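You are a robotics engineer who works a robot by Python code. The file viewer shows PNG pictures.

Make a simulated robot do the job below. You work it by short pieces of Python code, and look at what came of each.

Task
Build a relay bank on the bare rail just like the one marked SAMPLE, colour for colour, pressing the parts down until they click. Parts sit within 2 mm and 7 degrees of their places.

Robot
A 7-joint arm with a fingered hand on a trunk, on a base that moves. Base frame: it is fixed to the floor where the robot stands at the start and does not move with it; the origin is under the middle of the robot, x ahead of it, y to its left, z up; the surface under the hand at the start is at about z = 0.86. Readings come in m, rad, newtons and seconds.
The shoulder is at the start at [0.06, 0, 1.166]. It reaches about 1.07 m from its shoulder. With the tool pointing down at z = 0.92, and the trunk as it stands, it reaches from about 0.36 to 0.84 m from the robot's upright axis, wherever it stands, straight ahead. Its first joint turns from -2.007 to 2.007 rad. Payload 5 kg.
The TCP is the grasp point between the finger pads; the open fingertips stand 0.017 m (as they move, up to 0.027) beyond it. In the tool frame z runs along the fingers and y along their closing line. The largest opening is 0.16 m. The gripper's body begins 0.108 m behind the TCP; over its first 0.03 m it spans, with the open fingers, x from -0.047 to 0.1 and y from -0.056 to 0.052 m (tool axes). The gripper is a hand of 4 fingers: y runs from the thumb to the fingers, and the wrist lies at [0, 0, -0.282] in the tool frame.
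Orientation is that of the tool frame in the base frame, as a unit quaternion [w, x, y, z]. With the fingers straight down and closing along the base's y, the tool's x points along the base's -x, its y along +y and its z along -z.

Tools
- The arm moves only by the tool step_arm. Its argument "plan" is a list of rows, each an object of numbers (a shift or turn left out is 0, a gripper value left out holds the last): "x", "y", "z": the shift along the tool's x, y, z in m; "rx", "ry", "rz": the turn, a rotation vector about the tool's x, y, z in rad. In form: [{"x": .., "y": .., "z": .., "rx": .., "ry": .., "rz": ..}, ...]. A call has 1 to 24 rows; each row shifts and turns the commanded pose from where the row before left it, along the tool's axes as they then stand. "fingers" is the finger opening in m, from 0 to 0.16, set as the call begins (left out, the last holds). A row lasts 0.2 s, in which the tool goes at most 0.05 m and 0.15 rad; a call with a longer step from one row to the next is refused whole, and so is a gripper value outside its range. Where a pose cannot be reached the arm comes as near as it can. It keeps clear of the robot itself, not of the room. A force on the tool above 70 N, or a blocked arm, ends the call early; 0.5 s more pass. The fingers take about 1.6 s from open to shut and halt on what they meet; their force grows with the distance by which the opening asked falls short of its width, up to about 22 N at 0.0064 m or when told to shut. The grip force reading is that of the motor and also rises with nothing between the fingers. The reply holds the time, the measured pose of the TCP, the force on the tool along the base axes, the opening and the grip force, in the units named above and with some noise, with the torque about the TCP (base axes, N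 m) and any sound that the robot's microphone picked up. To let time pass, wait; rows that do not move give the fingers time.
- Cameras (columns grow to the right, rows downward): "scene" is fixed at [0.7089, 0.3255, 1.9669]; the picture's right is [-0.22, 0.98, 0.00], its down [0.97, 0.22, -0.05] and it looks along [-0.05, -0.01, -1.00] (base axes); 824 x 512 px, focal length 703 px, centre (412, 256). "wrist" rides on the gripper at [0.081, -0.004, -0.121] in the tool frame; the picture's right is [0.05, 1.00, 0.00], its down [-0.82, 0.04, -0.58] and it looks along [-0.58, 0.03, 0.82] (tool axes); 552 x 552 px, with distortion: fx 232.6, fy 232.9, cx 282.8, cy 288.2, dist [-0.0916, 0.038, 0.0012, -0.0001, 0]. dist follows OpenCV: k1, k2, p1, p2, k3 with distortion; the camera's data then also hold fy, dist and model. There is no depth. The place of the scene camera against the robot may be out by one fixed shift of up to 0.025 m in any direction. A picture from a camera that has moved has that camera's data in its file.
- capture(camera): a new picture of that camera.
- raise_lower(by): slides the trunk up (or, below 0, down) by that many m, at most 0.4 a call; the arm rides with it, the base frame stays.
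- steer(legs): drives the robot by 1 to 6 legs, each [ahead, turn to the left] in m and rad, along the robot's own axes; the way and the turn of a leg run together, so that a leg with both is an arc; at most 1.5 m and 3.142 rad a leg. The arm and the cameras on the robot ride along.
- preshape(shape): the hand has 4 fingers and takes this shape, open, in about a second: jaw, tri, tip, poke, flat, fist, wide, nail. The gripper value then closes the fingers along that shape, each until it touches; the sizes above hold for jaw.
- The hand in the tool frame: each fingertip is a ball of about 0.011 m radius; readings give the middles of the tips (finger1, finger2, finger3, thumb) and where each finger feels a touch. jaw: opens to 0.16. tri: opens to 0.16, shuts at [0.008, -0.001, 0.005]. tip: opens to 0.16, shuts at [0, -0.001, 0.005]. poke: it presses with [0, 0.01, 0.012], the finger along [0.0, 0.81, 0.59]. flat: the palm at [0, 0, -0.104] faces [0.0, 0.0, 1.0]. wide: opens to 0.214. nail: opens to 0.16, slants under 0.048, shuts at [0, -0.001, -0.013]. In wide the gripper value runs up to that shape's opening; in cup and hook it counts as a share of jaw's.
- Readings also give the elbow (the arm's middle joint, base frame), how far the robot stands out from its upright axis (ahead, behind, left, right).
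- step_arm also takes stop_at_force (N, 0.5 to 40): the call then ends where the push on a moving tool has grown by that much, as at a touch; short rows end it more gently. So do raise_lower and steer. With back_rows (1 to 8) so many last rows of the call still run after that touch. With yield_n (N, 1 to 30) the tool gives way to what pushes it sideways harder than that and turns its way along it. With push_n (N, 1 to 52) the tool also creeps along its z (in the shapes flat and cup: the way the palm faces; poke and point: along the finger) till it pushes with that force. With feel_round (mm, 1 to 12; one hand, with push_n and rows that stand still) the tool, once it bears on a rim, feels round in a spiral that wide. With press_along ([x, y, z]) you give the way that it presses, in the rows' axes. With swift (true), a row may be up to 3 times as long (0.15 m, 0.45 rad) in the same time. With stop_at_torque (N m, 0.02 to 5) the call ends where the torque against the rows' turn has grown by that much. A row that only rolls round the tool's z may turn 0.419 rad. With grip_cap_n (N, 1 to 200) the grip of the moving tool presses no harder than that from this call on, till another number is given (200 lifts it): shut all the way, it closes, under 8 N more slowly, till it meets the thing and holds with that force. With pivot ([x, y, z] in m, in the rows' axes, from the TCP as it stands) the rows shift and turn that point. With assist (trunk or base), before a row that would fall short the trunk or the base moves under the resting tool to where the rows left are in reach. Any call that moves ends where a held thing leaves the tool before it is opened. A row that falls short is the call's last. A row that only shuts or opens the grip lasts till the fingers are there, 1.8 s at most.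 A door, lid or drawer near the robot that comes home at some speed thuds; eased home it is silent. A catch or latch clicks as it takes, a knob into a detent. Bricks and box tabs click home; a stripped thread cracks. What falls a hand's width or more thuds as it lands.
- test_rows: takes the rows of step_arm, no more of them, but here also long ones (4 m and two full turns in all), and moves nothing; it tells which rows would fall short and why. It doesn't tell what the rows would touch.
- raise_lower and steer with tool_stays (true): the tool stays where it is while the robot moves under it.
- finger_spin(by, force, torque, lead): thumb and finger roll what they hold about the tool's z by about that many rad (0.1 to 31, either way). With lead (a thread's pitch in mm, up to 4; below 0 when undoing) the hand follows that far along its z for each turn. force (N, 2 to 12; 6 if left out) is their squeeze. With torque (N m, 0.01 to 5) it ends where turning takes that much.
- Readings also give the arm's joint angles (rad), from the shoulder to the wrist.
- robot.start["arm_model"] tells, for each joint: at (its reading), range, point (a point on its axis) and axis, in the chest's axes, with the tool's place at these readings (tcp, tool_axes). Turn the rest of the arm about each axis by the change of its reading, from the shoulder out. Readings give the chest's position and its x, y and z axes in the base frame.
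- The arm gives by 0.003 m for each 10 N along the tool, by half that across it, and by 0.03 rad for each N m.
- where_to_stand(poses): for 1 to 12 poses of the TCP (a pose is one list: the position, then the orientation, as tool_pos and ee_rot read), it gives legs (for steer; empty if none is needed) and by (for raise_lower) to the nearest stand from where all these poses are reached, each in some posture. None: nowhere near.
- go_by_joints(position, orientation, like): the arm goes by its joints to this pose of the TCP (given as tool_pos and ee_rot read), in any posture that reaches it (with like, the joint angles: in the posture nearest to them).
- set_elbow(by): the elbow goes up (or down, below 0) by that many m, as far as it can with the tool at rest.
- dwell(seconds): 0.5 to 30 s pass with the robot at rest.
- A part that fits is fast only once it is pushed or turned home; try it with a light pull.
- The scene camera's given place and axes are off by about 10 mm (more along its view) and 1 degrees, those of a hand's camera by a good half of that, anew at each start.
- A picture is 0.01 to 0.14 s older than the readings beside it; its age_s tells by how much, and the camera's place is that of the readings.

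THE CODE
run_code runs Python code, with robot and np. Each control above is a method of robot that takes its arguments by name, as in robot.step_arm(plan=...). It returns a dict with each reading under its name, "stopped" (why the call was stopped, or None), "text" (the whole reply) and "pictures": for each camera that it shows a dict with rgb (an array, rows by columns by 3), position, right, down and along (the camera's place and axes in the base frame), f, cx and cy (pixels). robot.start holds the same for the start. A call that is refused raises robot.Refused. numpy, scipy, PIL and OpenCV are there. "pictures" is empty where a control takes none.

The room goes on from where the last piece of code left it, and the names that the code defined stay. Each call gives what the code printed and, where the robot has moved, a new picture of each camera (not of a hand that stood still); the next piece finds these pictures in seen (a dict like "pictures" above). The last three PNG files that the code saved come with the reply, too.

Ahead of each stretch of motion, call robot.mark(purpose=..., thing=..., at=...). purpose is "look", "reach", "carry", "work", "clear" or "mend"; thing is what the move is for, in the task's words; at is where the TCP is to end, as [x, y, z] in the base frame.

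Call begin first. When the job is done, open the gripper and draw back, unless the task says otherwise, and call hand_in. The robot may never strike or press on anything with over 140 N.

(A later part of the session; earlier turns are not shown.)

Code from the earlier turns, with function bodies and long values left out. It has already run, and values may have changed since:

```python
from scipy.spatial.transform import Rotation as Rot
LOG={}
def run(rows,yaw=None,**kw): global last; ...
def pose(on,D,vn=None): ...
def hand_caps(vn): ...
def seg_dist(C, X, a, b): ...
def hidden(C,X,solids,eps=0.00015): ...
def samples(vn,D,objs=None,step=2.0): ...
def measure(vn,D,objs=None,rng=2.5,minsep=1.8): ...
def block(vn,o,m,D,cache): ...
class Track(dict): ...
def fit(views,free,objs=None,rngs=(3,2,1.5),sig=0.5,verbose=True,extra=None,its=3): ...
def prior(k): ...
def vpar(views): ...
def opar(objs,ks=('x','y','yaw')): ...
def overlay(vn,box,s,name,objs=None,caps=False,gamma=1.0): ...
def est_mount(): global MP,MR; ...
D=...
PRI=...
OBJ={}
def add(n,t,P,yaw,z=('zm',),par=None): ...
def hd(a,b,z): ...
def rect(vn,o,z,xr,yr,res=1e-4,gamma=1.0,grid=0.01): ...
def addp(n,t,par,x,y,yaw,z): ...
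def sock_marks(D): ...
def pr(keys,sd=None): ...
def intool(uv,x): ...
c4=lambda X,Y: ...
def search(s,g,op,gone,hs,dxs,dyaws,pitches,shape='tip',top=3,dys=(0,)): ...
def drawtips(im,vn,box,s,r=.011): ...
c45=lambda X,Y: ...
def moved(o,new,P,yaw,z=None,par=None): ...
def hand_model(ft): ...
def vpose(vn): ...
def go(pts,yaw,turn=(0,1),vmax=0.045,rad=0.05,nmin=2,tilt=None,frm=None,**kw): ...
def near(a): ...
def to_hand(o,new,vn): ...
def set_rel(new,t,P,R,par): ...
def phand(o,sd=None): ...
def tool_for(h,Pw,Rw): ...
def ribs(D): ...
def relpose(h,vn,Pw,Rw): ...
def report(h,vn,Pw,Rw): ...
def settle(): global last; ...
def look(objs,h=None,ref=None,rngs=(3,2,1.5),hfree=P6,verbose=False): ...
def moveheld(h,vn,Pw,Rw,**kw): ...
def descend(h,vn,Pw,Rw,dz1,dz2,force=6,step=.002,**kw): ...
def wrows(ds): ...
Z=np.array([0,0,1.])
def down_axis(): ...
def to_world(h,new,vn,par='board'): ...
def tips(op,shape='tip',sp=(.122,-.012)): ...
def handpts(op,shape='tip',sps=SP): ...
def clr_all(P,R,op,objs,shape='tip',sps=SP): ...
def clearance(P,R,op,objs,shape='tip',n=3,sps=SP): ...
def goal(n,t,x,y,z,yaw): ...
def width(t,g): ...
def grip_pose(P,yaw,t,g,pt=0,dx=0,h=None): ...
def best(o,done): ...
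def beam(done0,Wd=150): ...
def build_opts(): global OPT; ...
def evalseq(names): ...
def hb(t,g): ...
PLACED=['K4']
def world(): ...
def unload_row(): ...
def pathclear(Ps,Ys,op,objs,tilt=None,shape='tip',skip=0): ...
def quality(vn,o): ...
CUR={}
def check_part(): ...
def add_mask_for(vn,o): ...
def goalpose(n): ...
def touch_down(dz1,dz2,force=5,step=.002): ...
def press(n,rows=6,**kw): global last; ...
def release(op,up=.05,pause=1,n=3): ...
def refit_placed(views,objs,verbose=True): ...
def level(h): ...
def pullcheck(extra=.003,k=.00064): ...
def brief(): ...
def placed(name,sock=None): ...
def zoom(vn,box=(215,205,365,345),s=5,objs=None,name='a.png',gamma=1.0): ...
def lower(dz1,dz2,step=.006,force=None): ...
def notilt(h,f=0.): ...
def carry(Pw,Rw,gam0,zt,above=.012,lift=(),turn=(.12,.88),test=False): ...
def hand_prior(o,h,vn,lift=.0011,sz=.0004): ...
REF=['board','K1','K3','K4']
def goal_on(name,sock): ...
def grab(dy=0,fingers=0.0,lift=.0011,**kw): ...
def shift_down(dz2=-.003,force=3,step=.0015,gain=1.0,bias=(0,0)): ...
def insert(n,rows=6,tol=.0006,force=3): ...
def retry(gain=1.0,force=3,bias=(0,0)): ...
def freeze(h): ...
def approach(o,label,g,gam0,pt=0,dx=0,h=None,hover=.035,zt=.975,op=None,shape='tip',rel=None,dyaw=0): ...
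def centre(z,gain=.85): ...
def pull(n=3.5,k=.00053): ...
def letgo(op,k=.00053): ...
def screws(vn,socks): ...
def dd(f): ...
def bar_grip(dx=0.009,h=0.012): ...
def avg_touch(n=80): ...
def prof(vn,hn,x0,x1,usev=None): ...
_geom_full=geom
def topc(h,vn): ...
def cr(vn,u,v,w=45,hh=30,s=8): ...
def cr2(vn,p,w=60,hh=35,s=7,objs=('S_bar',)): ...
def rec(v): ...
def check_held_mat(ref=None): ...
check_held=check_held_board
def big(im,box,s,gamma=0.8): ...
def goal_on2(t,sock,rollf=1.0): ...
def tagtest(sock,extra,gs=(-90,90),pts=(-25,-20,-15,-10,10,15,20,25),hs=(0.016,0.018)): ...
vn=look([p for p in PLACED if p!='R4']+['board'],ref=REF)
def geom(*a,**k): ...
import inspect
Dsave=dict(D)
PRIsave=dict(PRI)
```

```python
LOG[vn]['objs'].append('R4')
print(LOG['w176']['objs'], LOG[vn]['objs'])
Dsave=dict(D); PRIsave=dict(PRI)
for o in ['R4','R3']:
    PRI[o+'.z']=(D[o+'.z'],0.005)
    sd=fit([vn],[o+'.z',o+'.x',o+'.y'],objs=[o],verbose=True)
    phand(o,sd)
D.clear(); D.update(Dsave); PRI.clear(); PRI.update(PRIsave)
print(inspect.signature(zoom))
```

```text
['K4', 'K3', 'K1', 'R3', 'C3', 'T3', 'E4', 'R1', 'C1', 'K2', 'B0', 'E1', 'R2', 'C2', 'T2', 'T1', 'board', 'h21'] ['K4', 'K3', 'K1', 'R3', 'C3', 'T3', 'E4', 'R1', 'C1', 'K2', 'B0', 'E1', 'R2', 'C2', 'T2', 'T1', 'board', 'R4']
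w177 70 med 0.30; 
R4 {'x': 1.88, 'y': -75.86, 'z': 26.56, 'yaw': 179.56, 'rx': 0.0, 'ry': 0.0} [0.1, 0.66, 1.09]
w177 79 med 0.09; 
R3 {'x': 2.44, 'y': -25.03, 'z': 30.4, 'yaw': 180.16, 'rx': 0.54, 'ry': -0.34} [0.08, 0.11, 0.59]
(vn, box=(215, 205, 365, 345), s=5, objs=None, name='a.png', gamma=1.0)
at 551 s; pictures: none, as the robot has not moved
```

```python
Dsave=dict(D); PRIsave=dict(PRI)
o='R4'
PRI[o+'.z']=(D[o+'.z'],0.005)
sd=fit([vn],[o+'.z'],objs=[o],verbose=True); phand(o,sd)
D.clear(); D.update(Dsave); PRI.clear(); PRI.update(PRIsave)
zoom(vn,box=(230,160,350,300),s=7,objs=['R4','K4','R3','K3'],name='a.png')
zoom(vn,box=(230,160,350,300),s=7,objs=[],name='b.png')
```

```text
w177 85 med 0.36; 
R4 {'x': 2.22, 'y': -75.02, 'z': 28.04, 'yaw': 179.56, 'rx': 0.0, 'ry': 0.0} [0.21]
at 551 s; pictures: a.png, b.png
```

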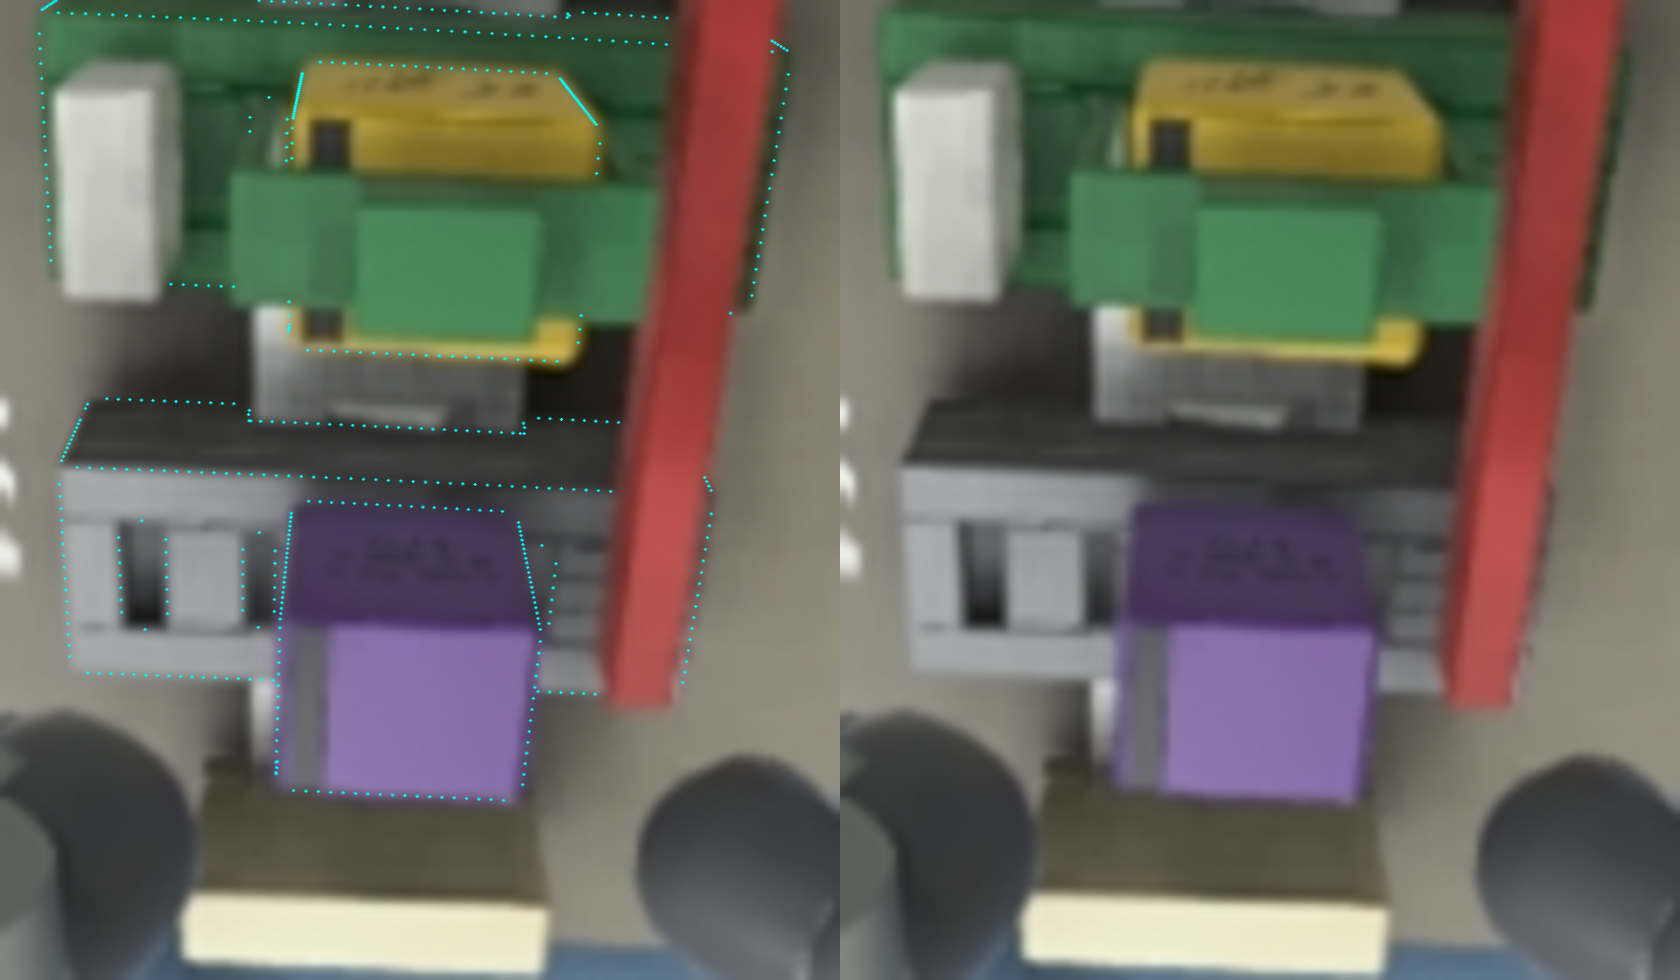

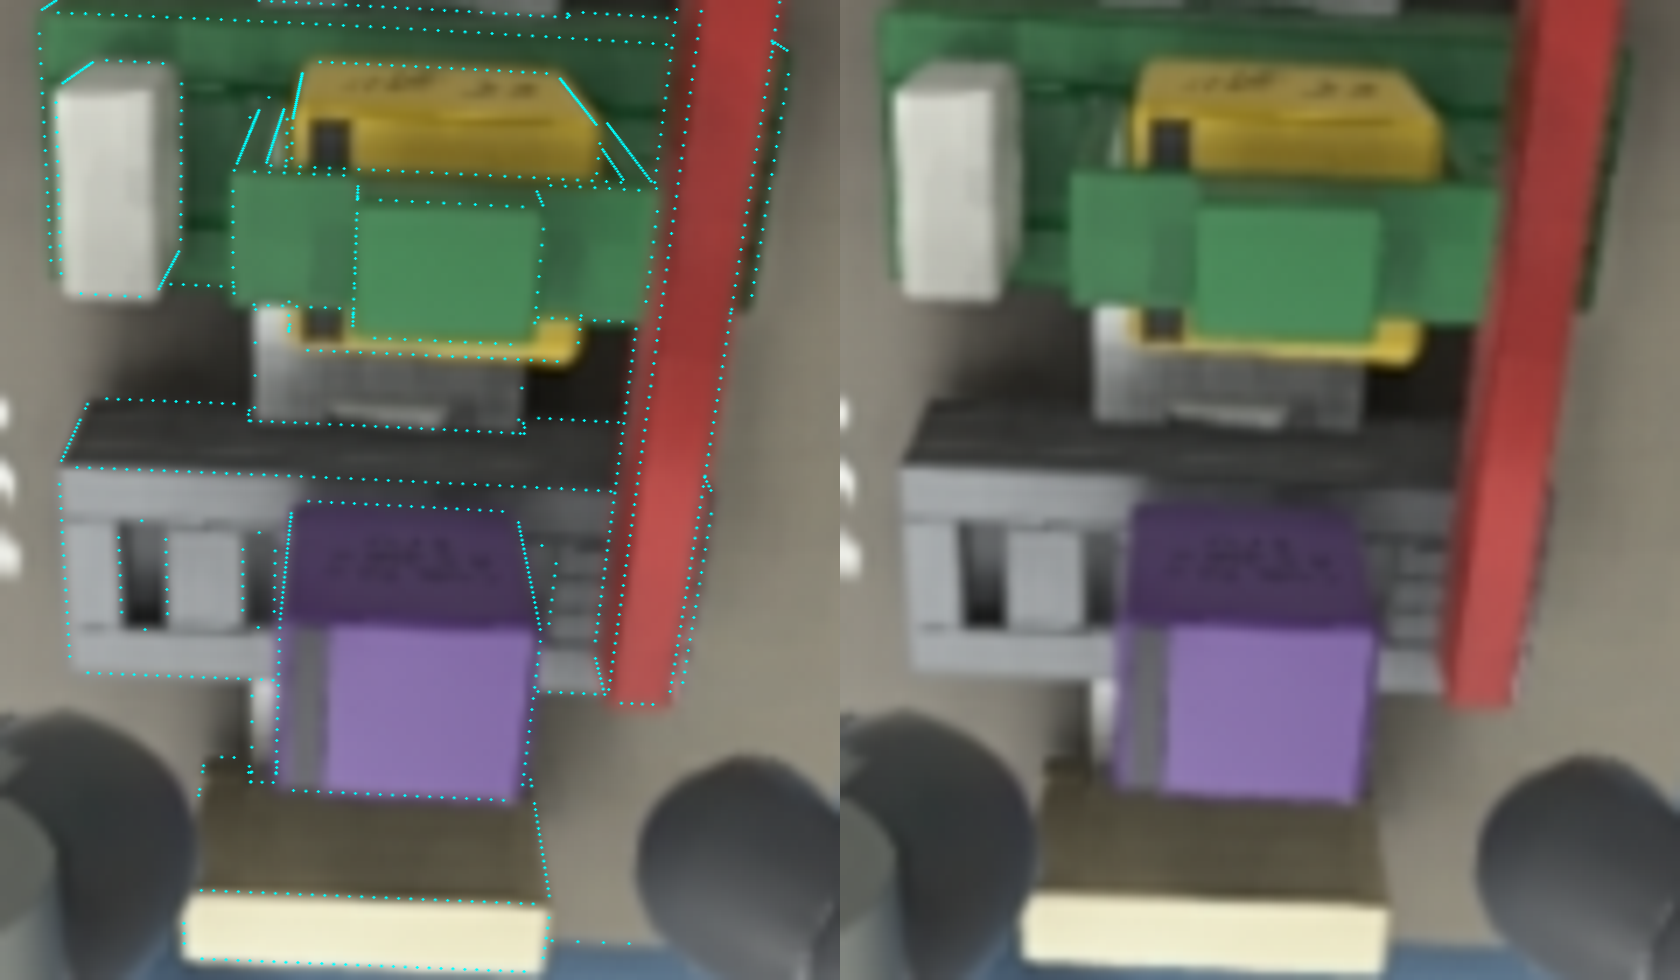

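```python
geom=_geom_full
dd(approach); dd(grab); dd(carry); dd(grip_pose)
print(OBJ['clip_grey'], pose('clip_grey',D), REF)
```

```text
approach : OBJ o [] 't' [] =>t, g; dyaw + =>g; pose o D () =>P, _; grip_pose P D o '.yaw' + [] t, g pt, dx h <POP_JUMP_IF_> hb t, g dyaw - () () =>Pg; =>Rg; D o '.yaw' + [] np radians g () + =>gam; gam 2 np pi * np round np radians gam0 () gam - 2 np pi * / () * += =>gam; op <POP_JUMP_IF_> width t, g dyaw - () 0.01 + =>op; =>pre; cur () =>P0; =>R0; =>y0; rel <POP_JUMP_IF_> robot mark 'clear' CUR 'label' [] P0 Z 0.035 * + x =>x; round float x () 4 () <JUMP_BACKWAR> =>x; ('purpose', 'thing', 'at') () run wrows Z 0.001 * Z 0.001 * Z 0.005 * Z 0.012 * Z 0.016 * () rel ('fingers',) () brief () last 'stopped' [] <POP_JUMP_IF_> 'touch' last 'text' [] <POP_JUMP_IF_>  cur () =>P0; =>R0; =>y0; CUR update o, label g, pt dx, h <POP_JUMP_IF_> hb t, g dyaw - () op, t shape ('o', 'label', 'g', 'pt', 'dx', 'h', 'gam', 'op', 't', 'shape') () zt P0 2 [] - 0.004 <POP_JUMP_IF_> P0 0 [] P0 1 [] zt <JUMP_FORWARD> 0 [] Pg 1 [] max zt Pg 2 [] hover + 0.005 + () Pg Z hover * + + =>pts; plan_path pts gam (0.08, 0.92) 0 np radians pt () 0 ('turn', 'tilt') () =>rows; =>Ps; =>Ys; pathclear Ps Ys op KIT PLACED + 'box' + shape 1 ('shape', 'skip') () =>pc; print 'rows' len rows () 'path clearance' pc 'grip clearance' clearance Pg Rg op KIT k =>k; k o <JUMP_BACKWAR> <JUMP_BACKWAR> =>k; shape 2 ('n',) () () pc 0 [] 0 [] 4 <POP_JUMP_IF_>  mark 'reach' label Pg x =>x; round float x () 4 () <JUMP_BACKWAR> =>x; ('purpose', 'thing', 'at') () run rows gam op ('fingers',) () brief () settle () check_part () RET =>x; =>k; =>x; 

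grab : CUR =>c, c; 'o' [] =>o; grip_pose pose o D () 0 [] D o '.yaw' + [] c 't' [] c 'g' [] c 'pt' [] c 'dx' [] c 'h' [] () =>Pg, Rg; near D o '.yaw' + [] np radians c 'g' [] () + () =>gam; Pg Rtool gam () None None 1 [] dy 0.0005 + * + =>Pg; vpose c 'vn' [] () 0 [] =>P0; go Pg 0 [] Pg 1 [] Pg 2 [] P0 2 [] Pg 2 [] - 0.6 * + Pg gam, c 'vn' [] 0.011 0.006 0 np radians c 'pt' [] () 0 4 ('frm', 'vmax', 'rad', 'tilt', 'stop_at_force') () last 'stopped' [] <POP_JUMP_IF_> RET run 'fingers' fingers kw () brief () KIT remove o () look KIT 'mat' + () =>vn; 'h%d' NH 0 [] % =>h; NH 0 [] 1 += =>; hand_prior o, h vn, lift () LOG vn [] 'objs' [] append h () h, c 'h_' =>; vn, c 'vn' =>; phand h () fit vn opar h P6 () h (2.5, 1.5, 1.2) False ('objs', 'rngs', 'verbose') () =>sd; phand h, sd () print 'quality' quality vn, h () () last 'opening' [] 0.002 <POP_JUMP_IF_> 'touch' last 'text' [] RET 

carry : CUR =>c, c; 'h_' [] =>h; tool_for h, Pw Rw () =>Pt, y; =>tl, y; 2 np pi * np round np radians gam0 () y - 2 np pi * / () * += =>y, c; update Pw, Rw ('Pw', 'Rw') () robot mark 'carry' c 'label' [] Pt x =>x; round float x () 4 () <JUMP_BACKWAR> =>x; ('purpose', 'thing', 'at') () cur () =>P0, R0; =>y0; wrows lift k =>k; Z k * <JUMP_BACKWAR> =>k; () =>pre; P0 Z sum lift () * + =>P0; P0 0 [] P0 1 [] zt Pt 0 [] Pt 1 [] zt Pt Z above * + =>pts; plan_path pts y, turn tl 0.04 P0, R0 y0 ('turn', 'tilt', 'rad', 'P0R0') () =>rows; =>Ps; =>Ys; pathclear Ps Ys width c 't' [] c 'g' [] () KIT PLACED + 'box' + tl, c 'shape' [] ('tilt', 'shape') () =>pc; print 'rows' len rows () 'path clearance' pc () test <POP_JUMP_IF_> len pre rows + () 24 <POP_JUMP_IF_> robot test_rows pre rows + ('plan',) () 'text' [] =>t; print t () 'short' t <POP_JUMP_IF_> 'no row' t lower () <POP_JUMP_IF_> 'none' t lower () <POP_JUMP_IF_>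 RET run pre rows + y () brief () settle () check_held () RET =>x; =>k; 

grip_pose : Rtool yaw np radians g () + () =>R0, R0; rv 0 np radians pt () 0 () @ =>Rt, P; Z h <POP_JUMP_IF_> hb t, g () * + R0 None None 0 [] dx * + Rt None None 2 [] 0.005 * - Rt RET 

{'t': 'clip', 'z': ('ztab',), 'par': None} (array([ 0.7285, -0.1895,  0.8609]), array([[ 0.924 , -0.3825,  0.    ],
       [ 0.3825,  0.924 ,  0.    ],
       [ 0.    ,  0.    ,  1.    ]])) ['board', 'K1', 'K3', 'K4', 'K2']
at 551 s; pictures: none, as the robot has not moved
```

```python
dd(check_part); dd(hand_prior); dd(go); dd(settle); dd(freeze); dd(centre); dd(lower)
print(hb('clip',-90), width('clip',-90))
```

```text
check_part : CUR 'o' [] =>o; look KIT 'mat' + () =>vn; pose o D () 0 [] =>P0; D o '.yaw' + [] =>y0; fit vn opar o () o (2, 1.5) False ('objs', 'rngs', 'verbose') () =>sd; pose o D () 0 [] P0 - =>d; quality vn, o () =>q; print o 'moved' np round d 1000.0 * 2 () round np degrees D o '.yaw' + [] y0 - () 2 () 'quality' q 'tips' last 'fingertips' [] () vn CUR 'vn' =>; np linalg norm d () 0.002 <POP_JUMP_IF_> q 1 [] 0.4 RET 

hand_prior : to_hand o, h vn () D h '.z' + [] lift += =>; D h '.y' + [] 0.0003 += =>; PRI update h '.z' + D h '.z' + [] sz h '.x' + D h '.x' + [] 0.0008 h '.yaw' + D h '.yaw' + [] 0.02 h '.rx' + D h '.rx' + [] 0.02 h '.ry' + D h '.ry' + [] 0.02 () RET 

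go : plan_path pts, yaw turn, vmax rad, nmin tilt, frm <POP_JUMP_IF_> vpose frm () <JUMP_FORWARD> None ('rad', 'nmin', 'tilt', 'P0R0') () =>rows, Ps; =>Ys; run rows, yaw kw () =>r; brief () r RET 

settle : robot dwell 0.5 ('seconds',) () =>last; RET 

freeze : dict 0.0002 0.0003 0.005 0.005 0.006 ('x', 'z', 'rx', 'ry', 'yaw') () items () =>k, s; D h '.' + k + [] s PRI h '.' + k + =>; <JUMP_BACKWAR> RET 

centre : CUR =>c; relpose c 'h_' [] c 'vn' [] c 'Pw' [] c 'Rw' [] () =>d, e; c 'Rw' [] d 0 [] d 1 [] 0 @ gain * Z z, d 2 [] - * + =>m; wrows m 0.6 * m 0.4 * m 0 * m 0 * () =>rows; abs e 2 [] () 0.008 <POP_JUMP_IF_> cur () 1 [] T Z e 2 [] * @ =>t, rows; 0 [] update float t 0 [] () float t 1 [] () float t 2 [] () ('rx', 'ry', 'rz') () run rows 3 ('stop_at_force',) () brief () check_held () RET 

lower : CUR =>c; tool_for c 'h_' [] c 'Pw' [] c 'Rw' [] () =>Pt, y; =>tl; near y () =>y; vpose c 'vn' [] () =>P0, R0; =>y0; Rtool y () rv tl () @ =>R1; P0, Pt Z dz1 * + P0 - 0.5 * + Pt Z dz1 * + =>Ps, R0; rv Rot from_matrix R0 T R1 @ () as_rotvec () 0.5 * () @ R1 =>Rs; int np ceil dz1, dz2 - step / () () =>n; range 1 n 1 + () =>k, Ps; append Pt Z dz1, dz2 dz1 - k * n / + * + () Rs append R1 () <JUMP_BACKWAR> run rows_from P0, R0 Ps, Rs () y force <POP_JUMP_IF_> 'stop_at_force' force <JUMP_FORWARD> () brief () settle () check_held () RET 

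0.0395 0.038
at 551 s; pictures: none, as the robot has not moved
```

```python
_look=look
def look(objs,*a,**k):
    if 'mat' in objs and USEBOARD[0]:
        objs=[o for o in objs if o not in('mat','tag_yellow')]+PLACED+['board']; k['ref']=REF
    return _look(objs,*a,**k)
USEBOARD=[True]
r=approach('clip_grey','grey clip',-90,-67,zt=0.971)
print(r)
```

```text
rows 5 path clearance ((22.7, 'clip_grey', 'f2'), 4) grip clearance [(99, 'tag_yellow', '')]
t 552.9 P [ 0.7284 -0.1905  0.9409] yaw -67.72 tilt [0.0005 0.004 ] F [-0.7, -0.9, 0.1]  M [0.02, -0.02, 0.01] op 0.0469 g 0.0 
w178 view corr [-0.33  0.36  0.69 -1.45 -0.24 -0.29]
clip_grey moved [-0.63  0.61  0.  ] -0.35 quality (185, 0.81, 0.21) tips [[0.0299, 0.1255, -0.015], [0.0001, 0.0338, 0.0064], [-0.0301, 0.1245, -0.0154], [0.0002, -0.0373, 0.0039]]
True
at 553 s; pictures: scene, wrist
```

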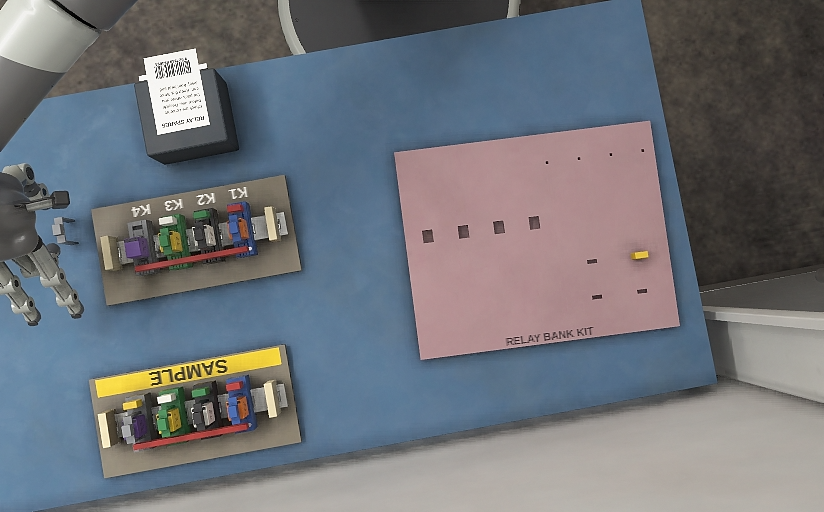

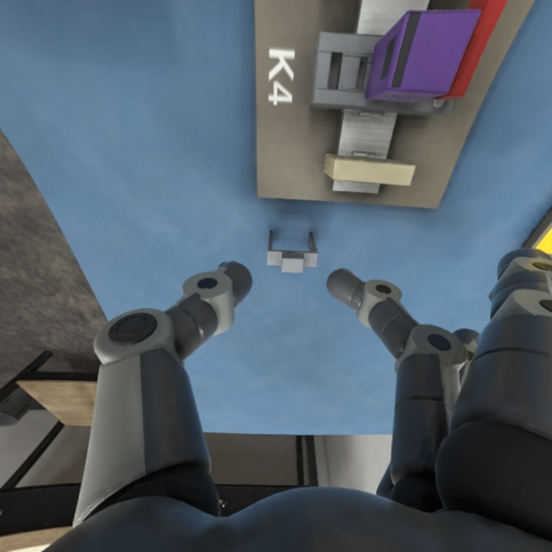

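```python
def geom(*a,**k):
    g=_geom_full(*a,**k)
    return (g[0],[]) if a and a[0]=='rel' else g
Dsave=dict(D); PRIsave=dict(PRI)
o='R4'; PRI[o+'.z']=(D[o+'.z'],0.005)
sd=fit(['w177','w178'],[o+'.z',o+'.x',o+'.y',o+'.rx',o+'.ry',o+'.yaw'],objs=[o],verbose=True); phand(o,sd)
zR4=D['R4.z']
D.clear(); D.update(Dsave); PRI.clear(); PRI.update(PRIsave)
geom=_geom_full
zoom('w178',box=(300,0,500,130),s=4,objs=['R4','K4'],name='a.png')
if zR4<0.0288:
    print(grab(fingers=.022,lift=.0012))
```

```text
w177 83 med 0.38; w178 93 med 0.33; 
R4 {'x': 1.88, 'y': -73.81, 'z': 28.82, 'yaw': 179.36, 'rx': -1.57, 'ry': 0.37} [0.11, 0.07, 0.14, 0.3, 0.18, 0.29]
at 553 s; pictures: a.png
```

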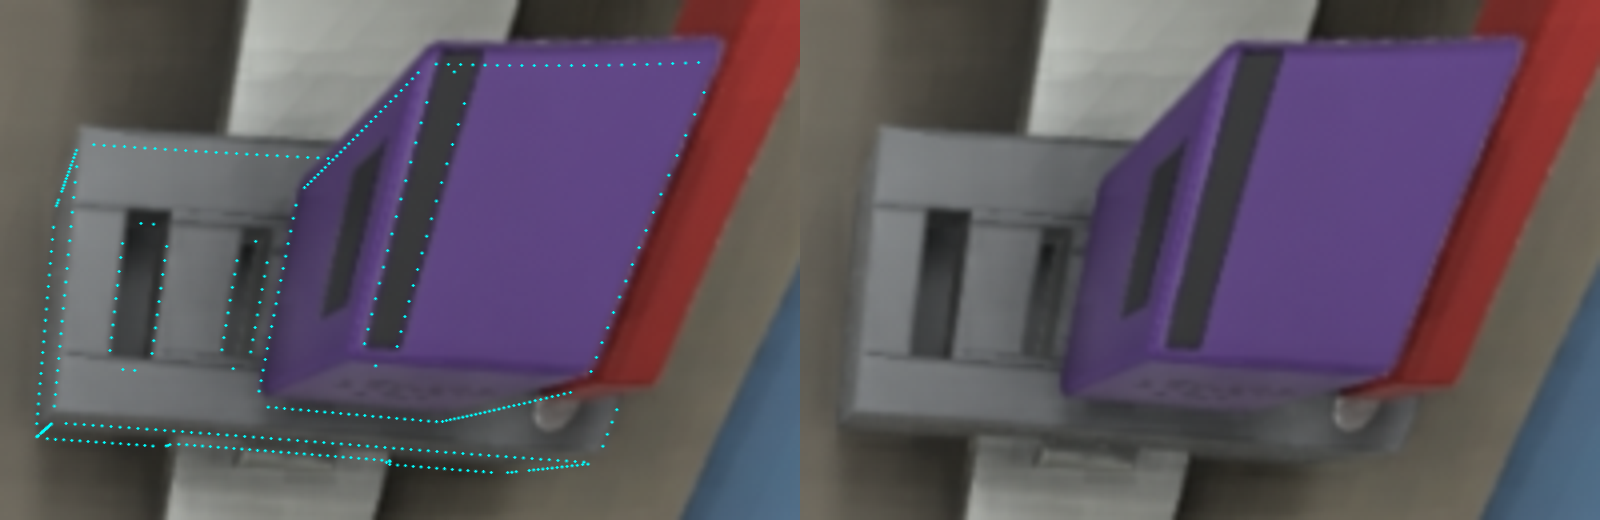

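```python
vn='w178'
print([ (k,prior(k)) for k in vpar(vn)])
sd=fit([vn],vpar(vn),objs=['board','K4','E4','B0'],rngs=(6,4,3,2,1.5),verbose=True)
print(np.round([D[k]*1000 for k in vpar(vn)],2))
for o in ['board','K4','E4','B0','R4']: print(o,quality(vn,o))
zoom('w178',box=(240,0,520,290),s=3,objs=['R4','K4','E4','board','clip_grey'],name='a.png')
```

```text
Traceback (most recent call last):
  File "code212", line 2, in <module>
    print([ (k,prior(k)) for k in vpar(vn)])
                                  ~~~~^^^^
KeyError: 'w'
at 553 s; pictures: none, as the robot has not moved
```

```python
vn='w178'
print([ (k,prior(k)) for k in vpar([vn])])
sd=fit([vn],vpar([vn]),objs=['board','K4','E4','B0'],rngs=(6,4,3,2,1.5),verbose=True)
print(np.round([D[k]*1000 for k in vpar([vn])],2))
for o in ['board','K4','E4','B0','R4']:
    try: print(o,quality(vn,o))
    except Exception as e: print(o,e)
zoom('w178',box=(240,0,520,290),s=3,objs=['R4','K4','E4','board','clip_grey'],name='a.png')
```

```text
[('w178.a', (0, 0.0006)), ('w178.b', (0, 0.0006)), ('w178.c', (0, 0.0006)), ('w178.d', (0, 0.0012)), ('w178.e', (0, 0.0012)), ('w178.f', (0, 0.0012))]
w178 453 med 0.23; 
[-0.42  1.03  1.89 -1.27  1.08 -0.52]
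board (99, 0.91, 0.13)
K4 (203, 0.67, 0.28)
E4 (148, 0.78, 0.26)
B0 (41, 0.41, 0.62)
R4 (124, 0.81, 0.24)
at 553 s; pictures: a.png
```

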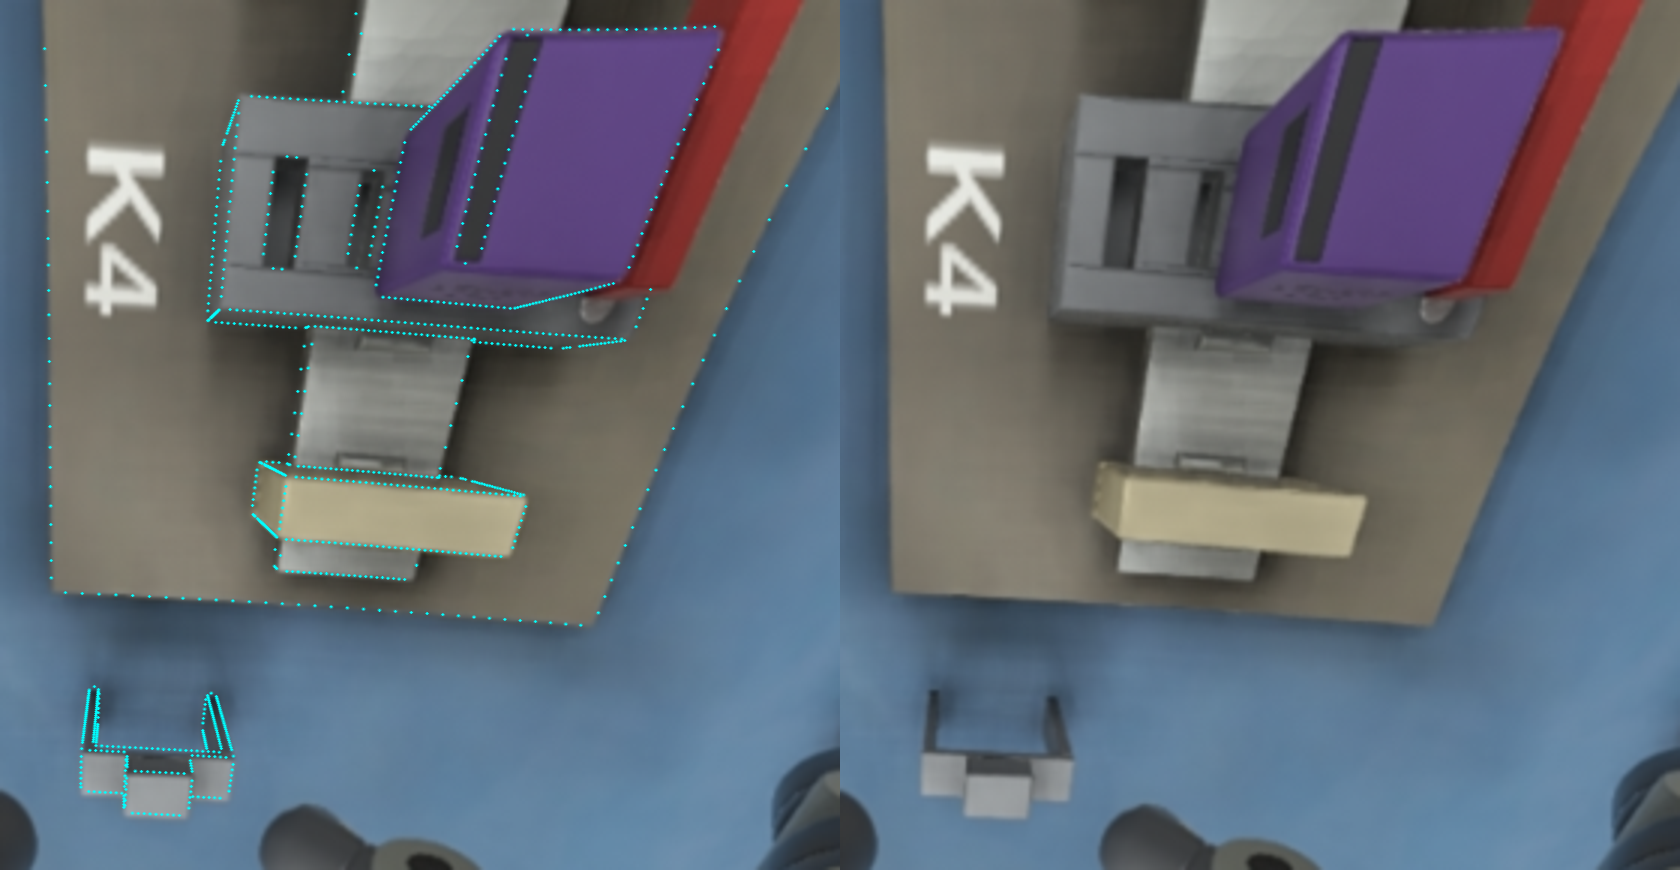

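```python
def geom(*a,**k):
    g=_geom_full(*a,**k)
    return (g[0],[]) if a and a[0]=='rel' else g
Dsave=dict(D); PRIsave=dict(PRI)
o='R4'; PRI[o+'.z']=(D[o+'.z'],0.005)
sd=fit(['w177','w178'],[o+'.z',o+'.x',o+'.y',o+'.rx',o+'.ry',o+'.yaw'],objs=[o],verbose=True); phand(o,sd)
zR4=D['R4.z']
D.clear(); D.update(Dsave); PRI.clear(); PRI.update(PRIsave)
geom=_geom_full
P0=pose('clip_grey',D)[0]
fit(['w178'],opar(['clip_grey']),objs=['clip_grey'],rngs=(3,2,1.5)); print(pose('clip_grey',D)[0]-P0, np.degrees(D['clip_grey.yaw']), quality('w178','clip_grey'))
```

```text
w177 84 med 0.28; w178 98 med 0.22; 
R4 {'x': 2.07, 'y': -75.06, 'z': 28.11, 'yaw': 179.79, 'rx': -0.12, 'ry': 0.01} [0.11, 0.07, 0.13, 0.2, 0.16, 0.27]
w178 182 med 0.19; 
[ 0.0005 -0.0008  0.    ] 22.014569775447182 (185, 0.81, 0.19)
at 553 s; pictures: none, as the robot has not moved
```

```python
print(grab(fingers=.022,lift=.0012))
```

```text
t 555.4 P [ 0.73   -0.1882  0.9061] yaw -67.73 tilt [0.0008 0.0041] F [0.5, 0.9, -0.2]  M [0.0, 0.02, -0.02] op 0.0469 g 0.0 
t 556.5 P [ 0.7299 -0.1881  0.9062] yaw -67.73 tilt [0.0008 0.0041] F [-0.6, -0.8, -0.7] [-0.2, -0.23, 0.18] M [0.0, 0.02, 0.0] op 0.0338 g 21.7 
    ['touch: [-, [-0.0003, 0.0197, 0.0057], -, [-0.0005, -0.0191, 0.0038]]']
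w179 view corr [ 0.16 -0.39  2.64 -0.8   0.44 -0.48]
h22 {'x': 1.23, 'y': -0.35, 'z': -42.76, 'yaw': 89.74, 'rx': -0.18, 'ry': -0.05} 
h22 {'x': 0.86, 'y': -0.69, 'z': -42.12, 'yaw': 89.99, 'rx': 0.19, 'ry': 1.02} [0.21, 0.07, 0.27, 0.27, 0.31, 0.15]
quality (363, 0.79, 0.21)
True
at 556 s; pictures: scene, wrist
```

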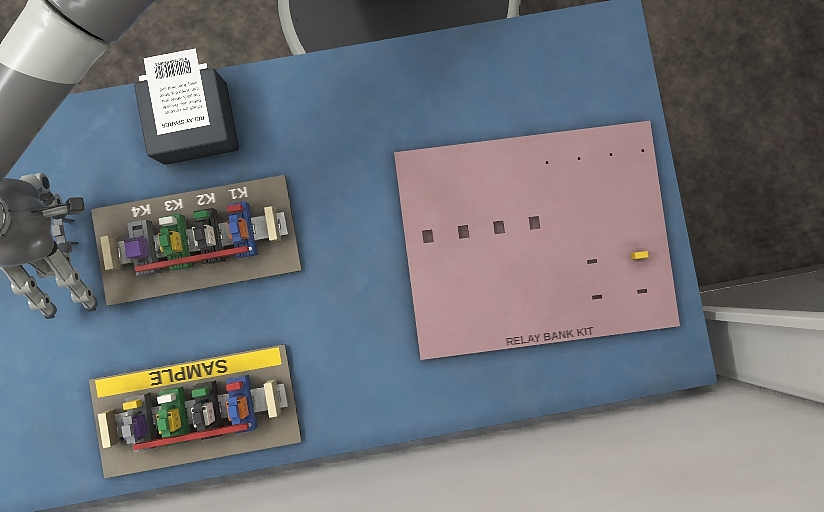

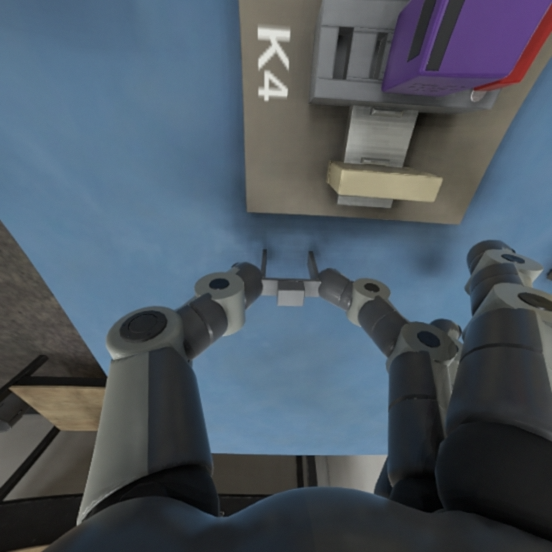

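```python
USEBOARD[0]=False
h=CUR['h_']
Pw,Rw=goal_on2('clip','K4',0)
Pt,y,tl=tool_for(h,Pw,Rw)
if abs((np.degrees(y)+67+180)%360-180)>30:
    Rw=Rw@Rot.from_rotvec([0,0,np.pi]).as_matrix(); Pt,y,tl=tool_for(h,Pw,Rw)
print(Pw,Pt,np.degrees(y),np.degrees(tl))
assert abs((np.degrees(y)+67+180)%360-180)<10
carry(Pw,Rw,-67,max(1.0,Pt[2]+.052),above=.047,lift=(.004,))
```

```text
[ 0.7295 -0.0689  0.893 ] [ 0.729  -0.068   0.9352] -67.26936209898342 [-1.0159 -0.1857  0.0016]
rows 7 path clearance ((28.9, 'E4', 'f1'), 0)
t 558.6 P [ 0.7289 -0.0676  0.9804] yaw -67.38 tilt [-0.0154 -0.0063] F [-0.3, -0.1, 0.6]  M [-0.01, -0.03, 0.01] op 0.0337 g 22.0 
    ['touch: [-, [-0.0006, 0.0193, 0.0068], -, [-0.0002, -0.0186, 0.0036]]']
h22 {'x': 0.79, 'y': -0.58, 'z': -42.1, 'yaw': 90.41, 'rx': 0.44, 'ry': 0.92} [0.22, 0.08, 0.28, 0.31, 0.31, 0.16]
w180 view corr [ 0.65 -0.03  0.65 -0.63  0.47  0.03]
quality (363, 0.64, 0.24)
offset mm [-1.44  0.23 45.99] deg [0.09 0.05 0.5 ]
at 559 s; pictures: scene, wrist
```

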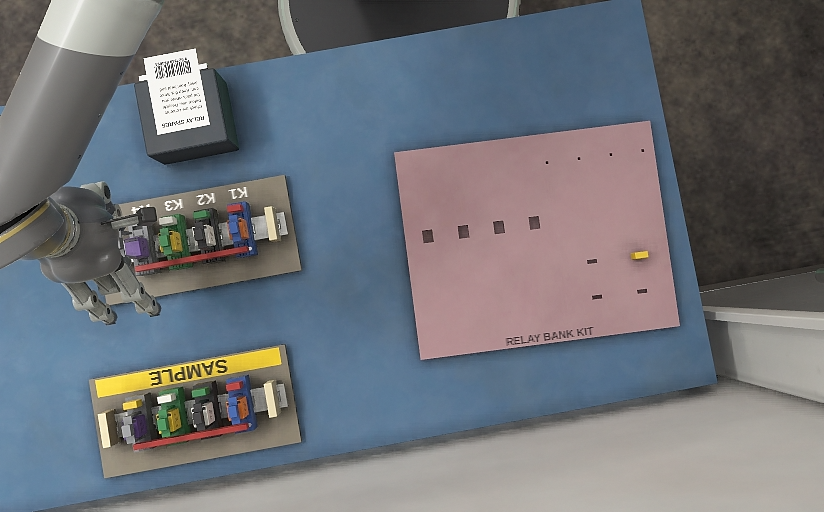

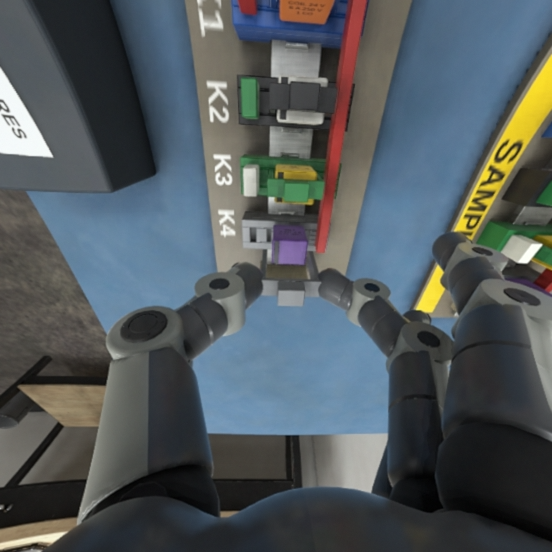

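```python
freeze(h)
centre(.0445,gain=.95)
```

```text
t 560.0 P [ 0.7322 -0.0684  0.9794] yaw -67.77 tilt [-0.0159 -0.0058] F [0.1, 0.6, 1.0] [0.08, -0.36, 0.6] M [0.02, 0.03, -0.01] op 0.0337 g 22.0 
    ['touch: [-, [-0.0005, 0.0194, 0.006], -, [0.0001, -0.0193, 0.0045]]']
h22 {'x': 0.78, 'y': -0.63, 'z': -41.98, 'yaw': 90.31, 'rx': 0.37, 'ry': 1.02} [0.14, 0.07, 0.21, 0.23, 0.19, 0.14]
w181 view corr [-0.35  0.99  0.1  -1.28  0.64 -1.59]
quality (363, 0.67, 0.21)
offset mm [ 0.78 -0.57 44.21] deg [ 0.05  0.14 -0.13]
at 560 s; pictures: scene, wrist
```

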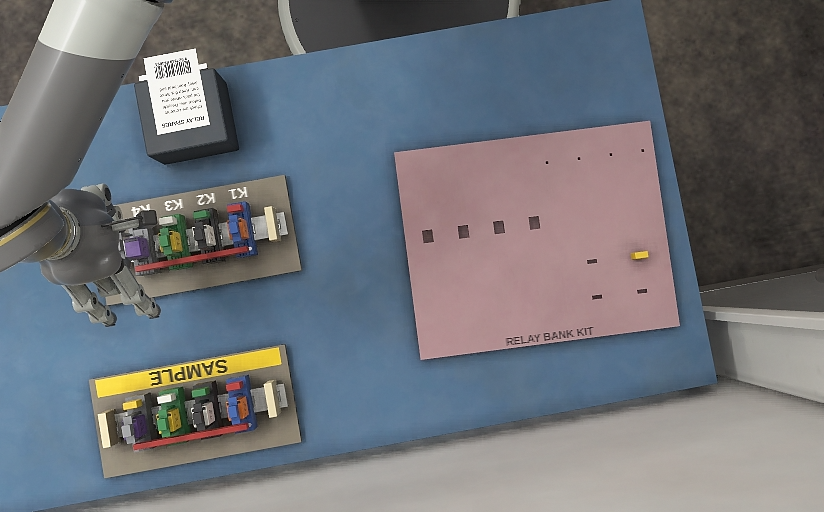

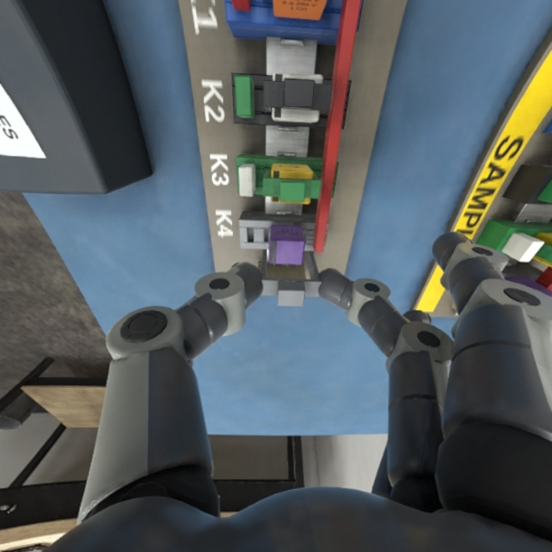

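```python
lower(.043,.0105,force=3)
```

```text
t 562.2 P [ 0.7312 -0.0683  0.9444] yaw -67.77 tilt [-0.0214 -0.0055] F [-0.5, 0.5, -1.0]  M [-0.02, 0.01, 0.05] op 0.0337 g 21.6 
    ['touch: [-, [0.0004, 0.0183, 0.0065], -, [0.0002, -0.0198, 0.0047]]']
h22 {'x': 0.83, 'y': -0.62, 'z': -41.95, 'yaw': 90.42, 'rx': 0.29, 'ry': 1.17} [0.14, 0.09, 0.21, 0.23, 0.19, 0.15]
w182 view corr [-0.03  1.43  0.61 -1.   -0.25 -0.94]
quality (338, 0.7, 0.23)
offset mm [0.33 0.07 9.97] deg [-0.13 -0.24 -0.06]
at 563 s; pictures: scene, wrist
```

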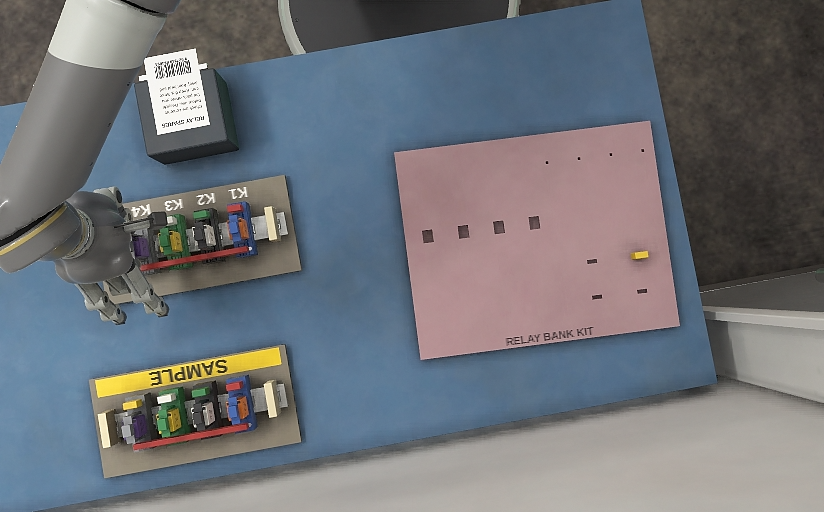

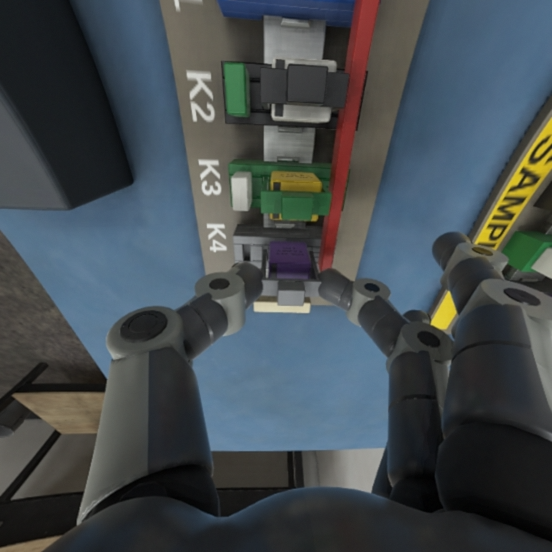

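```python
shift_down(gain=.9)
```

```text
t 565.4 P [ 0.7306 -0.0686  0.9347] yaw -67.81 tilt [-0.0217 -0.006 ] F [0.9, -0.3, 0.0]  M [-0.01, 0.02, -0.03] op 0.0334 g 21.4 STOP stopped in row 11: the force on the tool changed by as much as was ask
    ['touch: [-, [0.0007, 0.0188, 0.0056], -, [0.0, -0.019, 0.0043]]', 'heard: snap']
h22 {'x': 0.83, 'y': -0.68, 'z': -41.89, 'yaw': 90.48, 'rx': 0.38, 'ry': 1.23} [0.15, 0.09, 0.21, 0.25, 0.2, 0.15]
w183 view corr [-1.1  -0.25 -0.06  0.29 -0.87 -0.83]
quality (294, 0.71, 0.31)
offset mm [ 0.39  2.23 -0.13] deg [ 0.02 -0.    0.07]
at 565 s; pictures: scene, wrist
```

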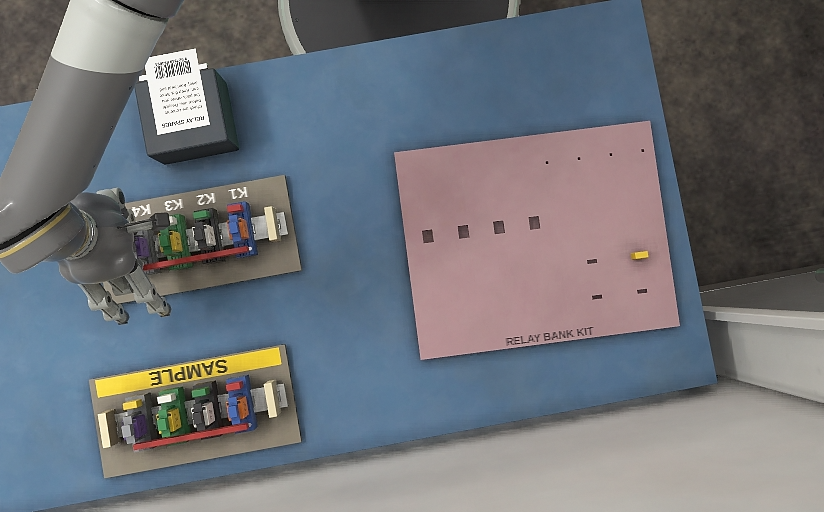

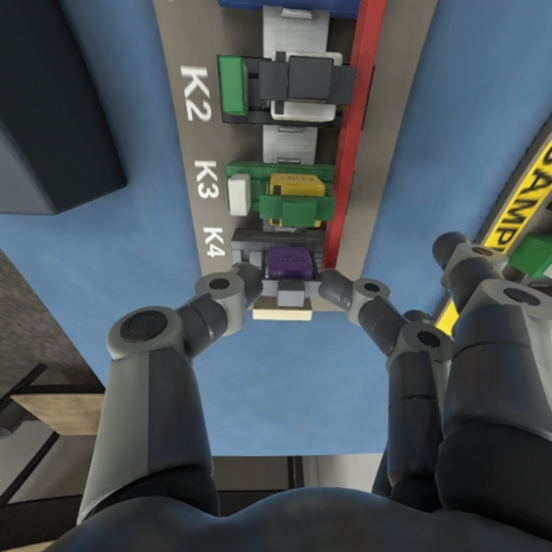

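```python
vn=CUR['vn']
fit([vn],vpar([vn]),objs=['board','K4','K3','K2','E4','T3','T2','C3'],rngs=(6,4,3,2,1.5),verbose=True)
print(np.round([D[k]*1000 for k in vpar([vn])],2))
report(h,vn,CUR['Pw'],CUR['Rw'])
zoom(vn,box=(215,150,365,330),s=5,objs=['K4','K3','E4','C3','R4',h],name='a.png')
```

```text
w183 829 med 0.28; 
[-1.62  1.43  1.44 -0.84  0.47  0.53]
offset mm [ 0.25 -0.2  -0.28] deg [-0.04 -0.11  0.05]
at 565 s; pictures: a.png
```

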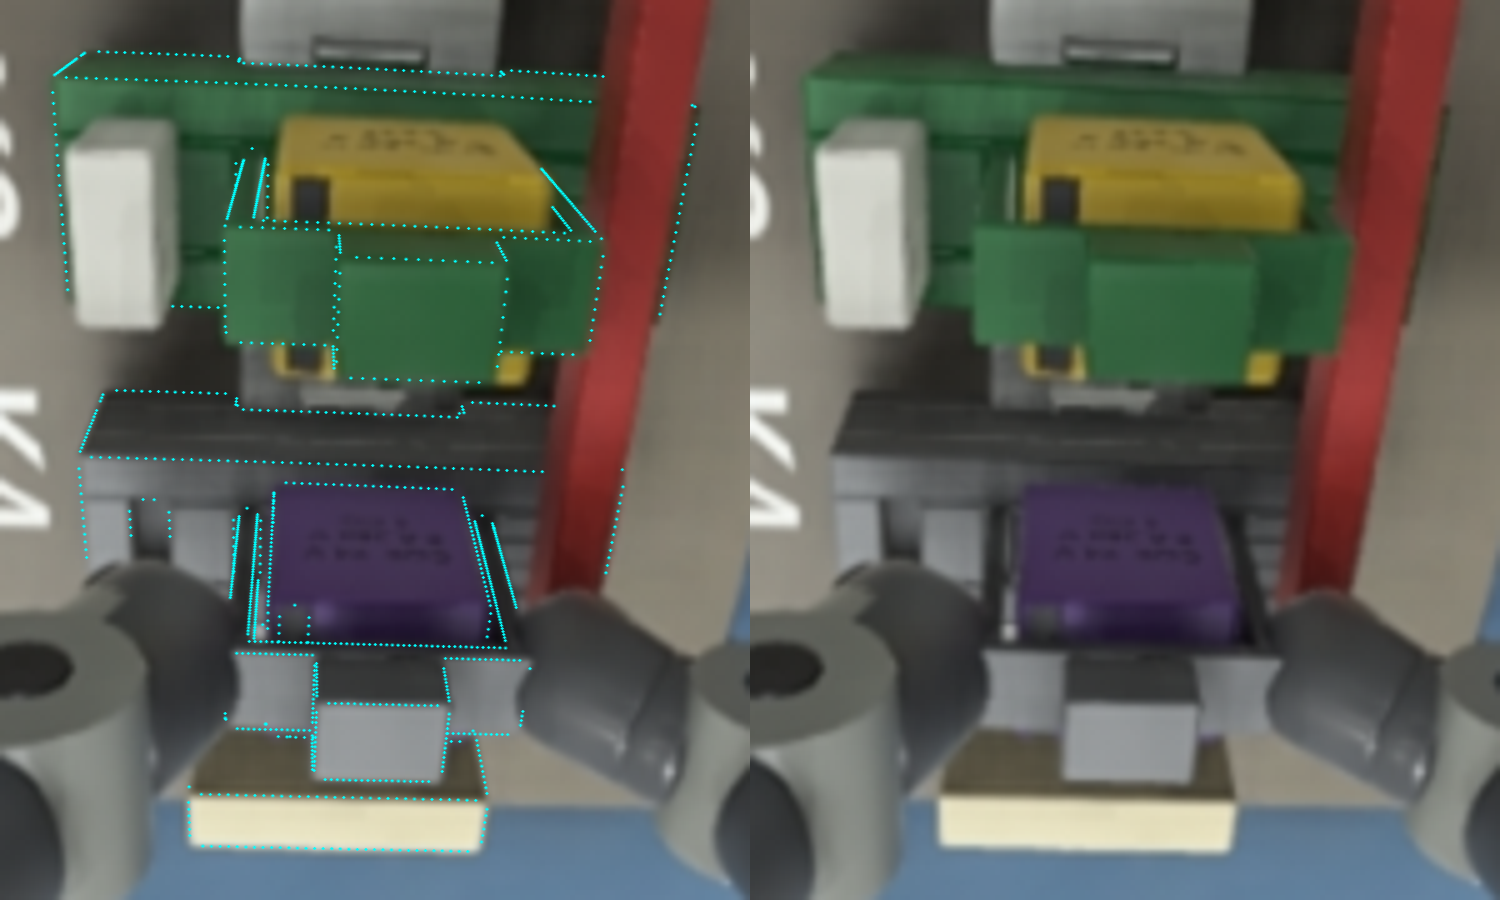

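```python
press(10,4)
ok=pull(3.0)
```

```text
t 566.3 P [ 0.7302 -0.068   0.9347] yaw -67.87 tilt [-0.0264 -0.0085] F [-1.2, -0.1, 9.9] [-1.06, -0.66, 7.07] M [-0.04, 0.09, 0.02] op 0.0335 g 21.9 
    ['touch: [-, [0.0003, 0.0197, 0.0054], -, [0.0, -0.0187, 0.0039]]']
t 567.2 P [ 0.7303 -0.0673  0.9352] yaw -67.78 tilt [-0.0246 -0.0052] F [1.7, -0.7, 0.9] [1.04, -0.37, 0.74] M [-0.04, -0.02, 0.02] op 0.0333 g 21.5 
    ['touch: [-, [0.0007, 0.0196, 0.0064], -, [0.0, -0.0188, 0.0041]]']
t 567.9 P [ 0.7302 -0.0674  0.9357] yaw -67.71 tilt [-0.0248 -0.0057] F [2.1, 0.6, -2.5] [2.24, -0.21, -3.26] M [0.02, -0.02, -0.02] op 0.0335 g 22.1 
    ['touch: [-, [0.0002, 0.0189, 0.0064], -, [-0.0002, -0.0193, 0.0038]]']
held -3.26
at 568 s; pictures: scene, wrist
```

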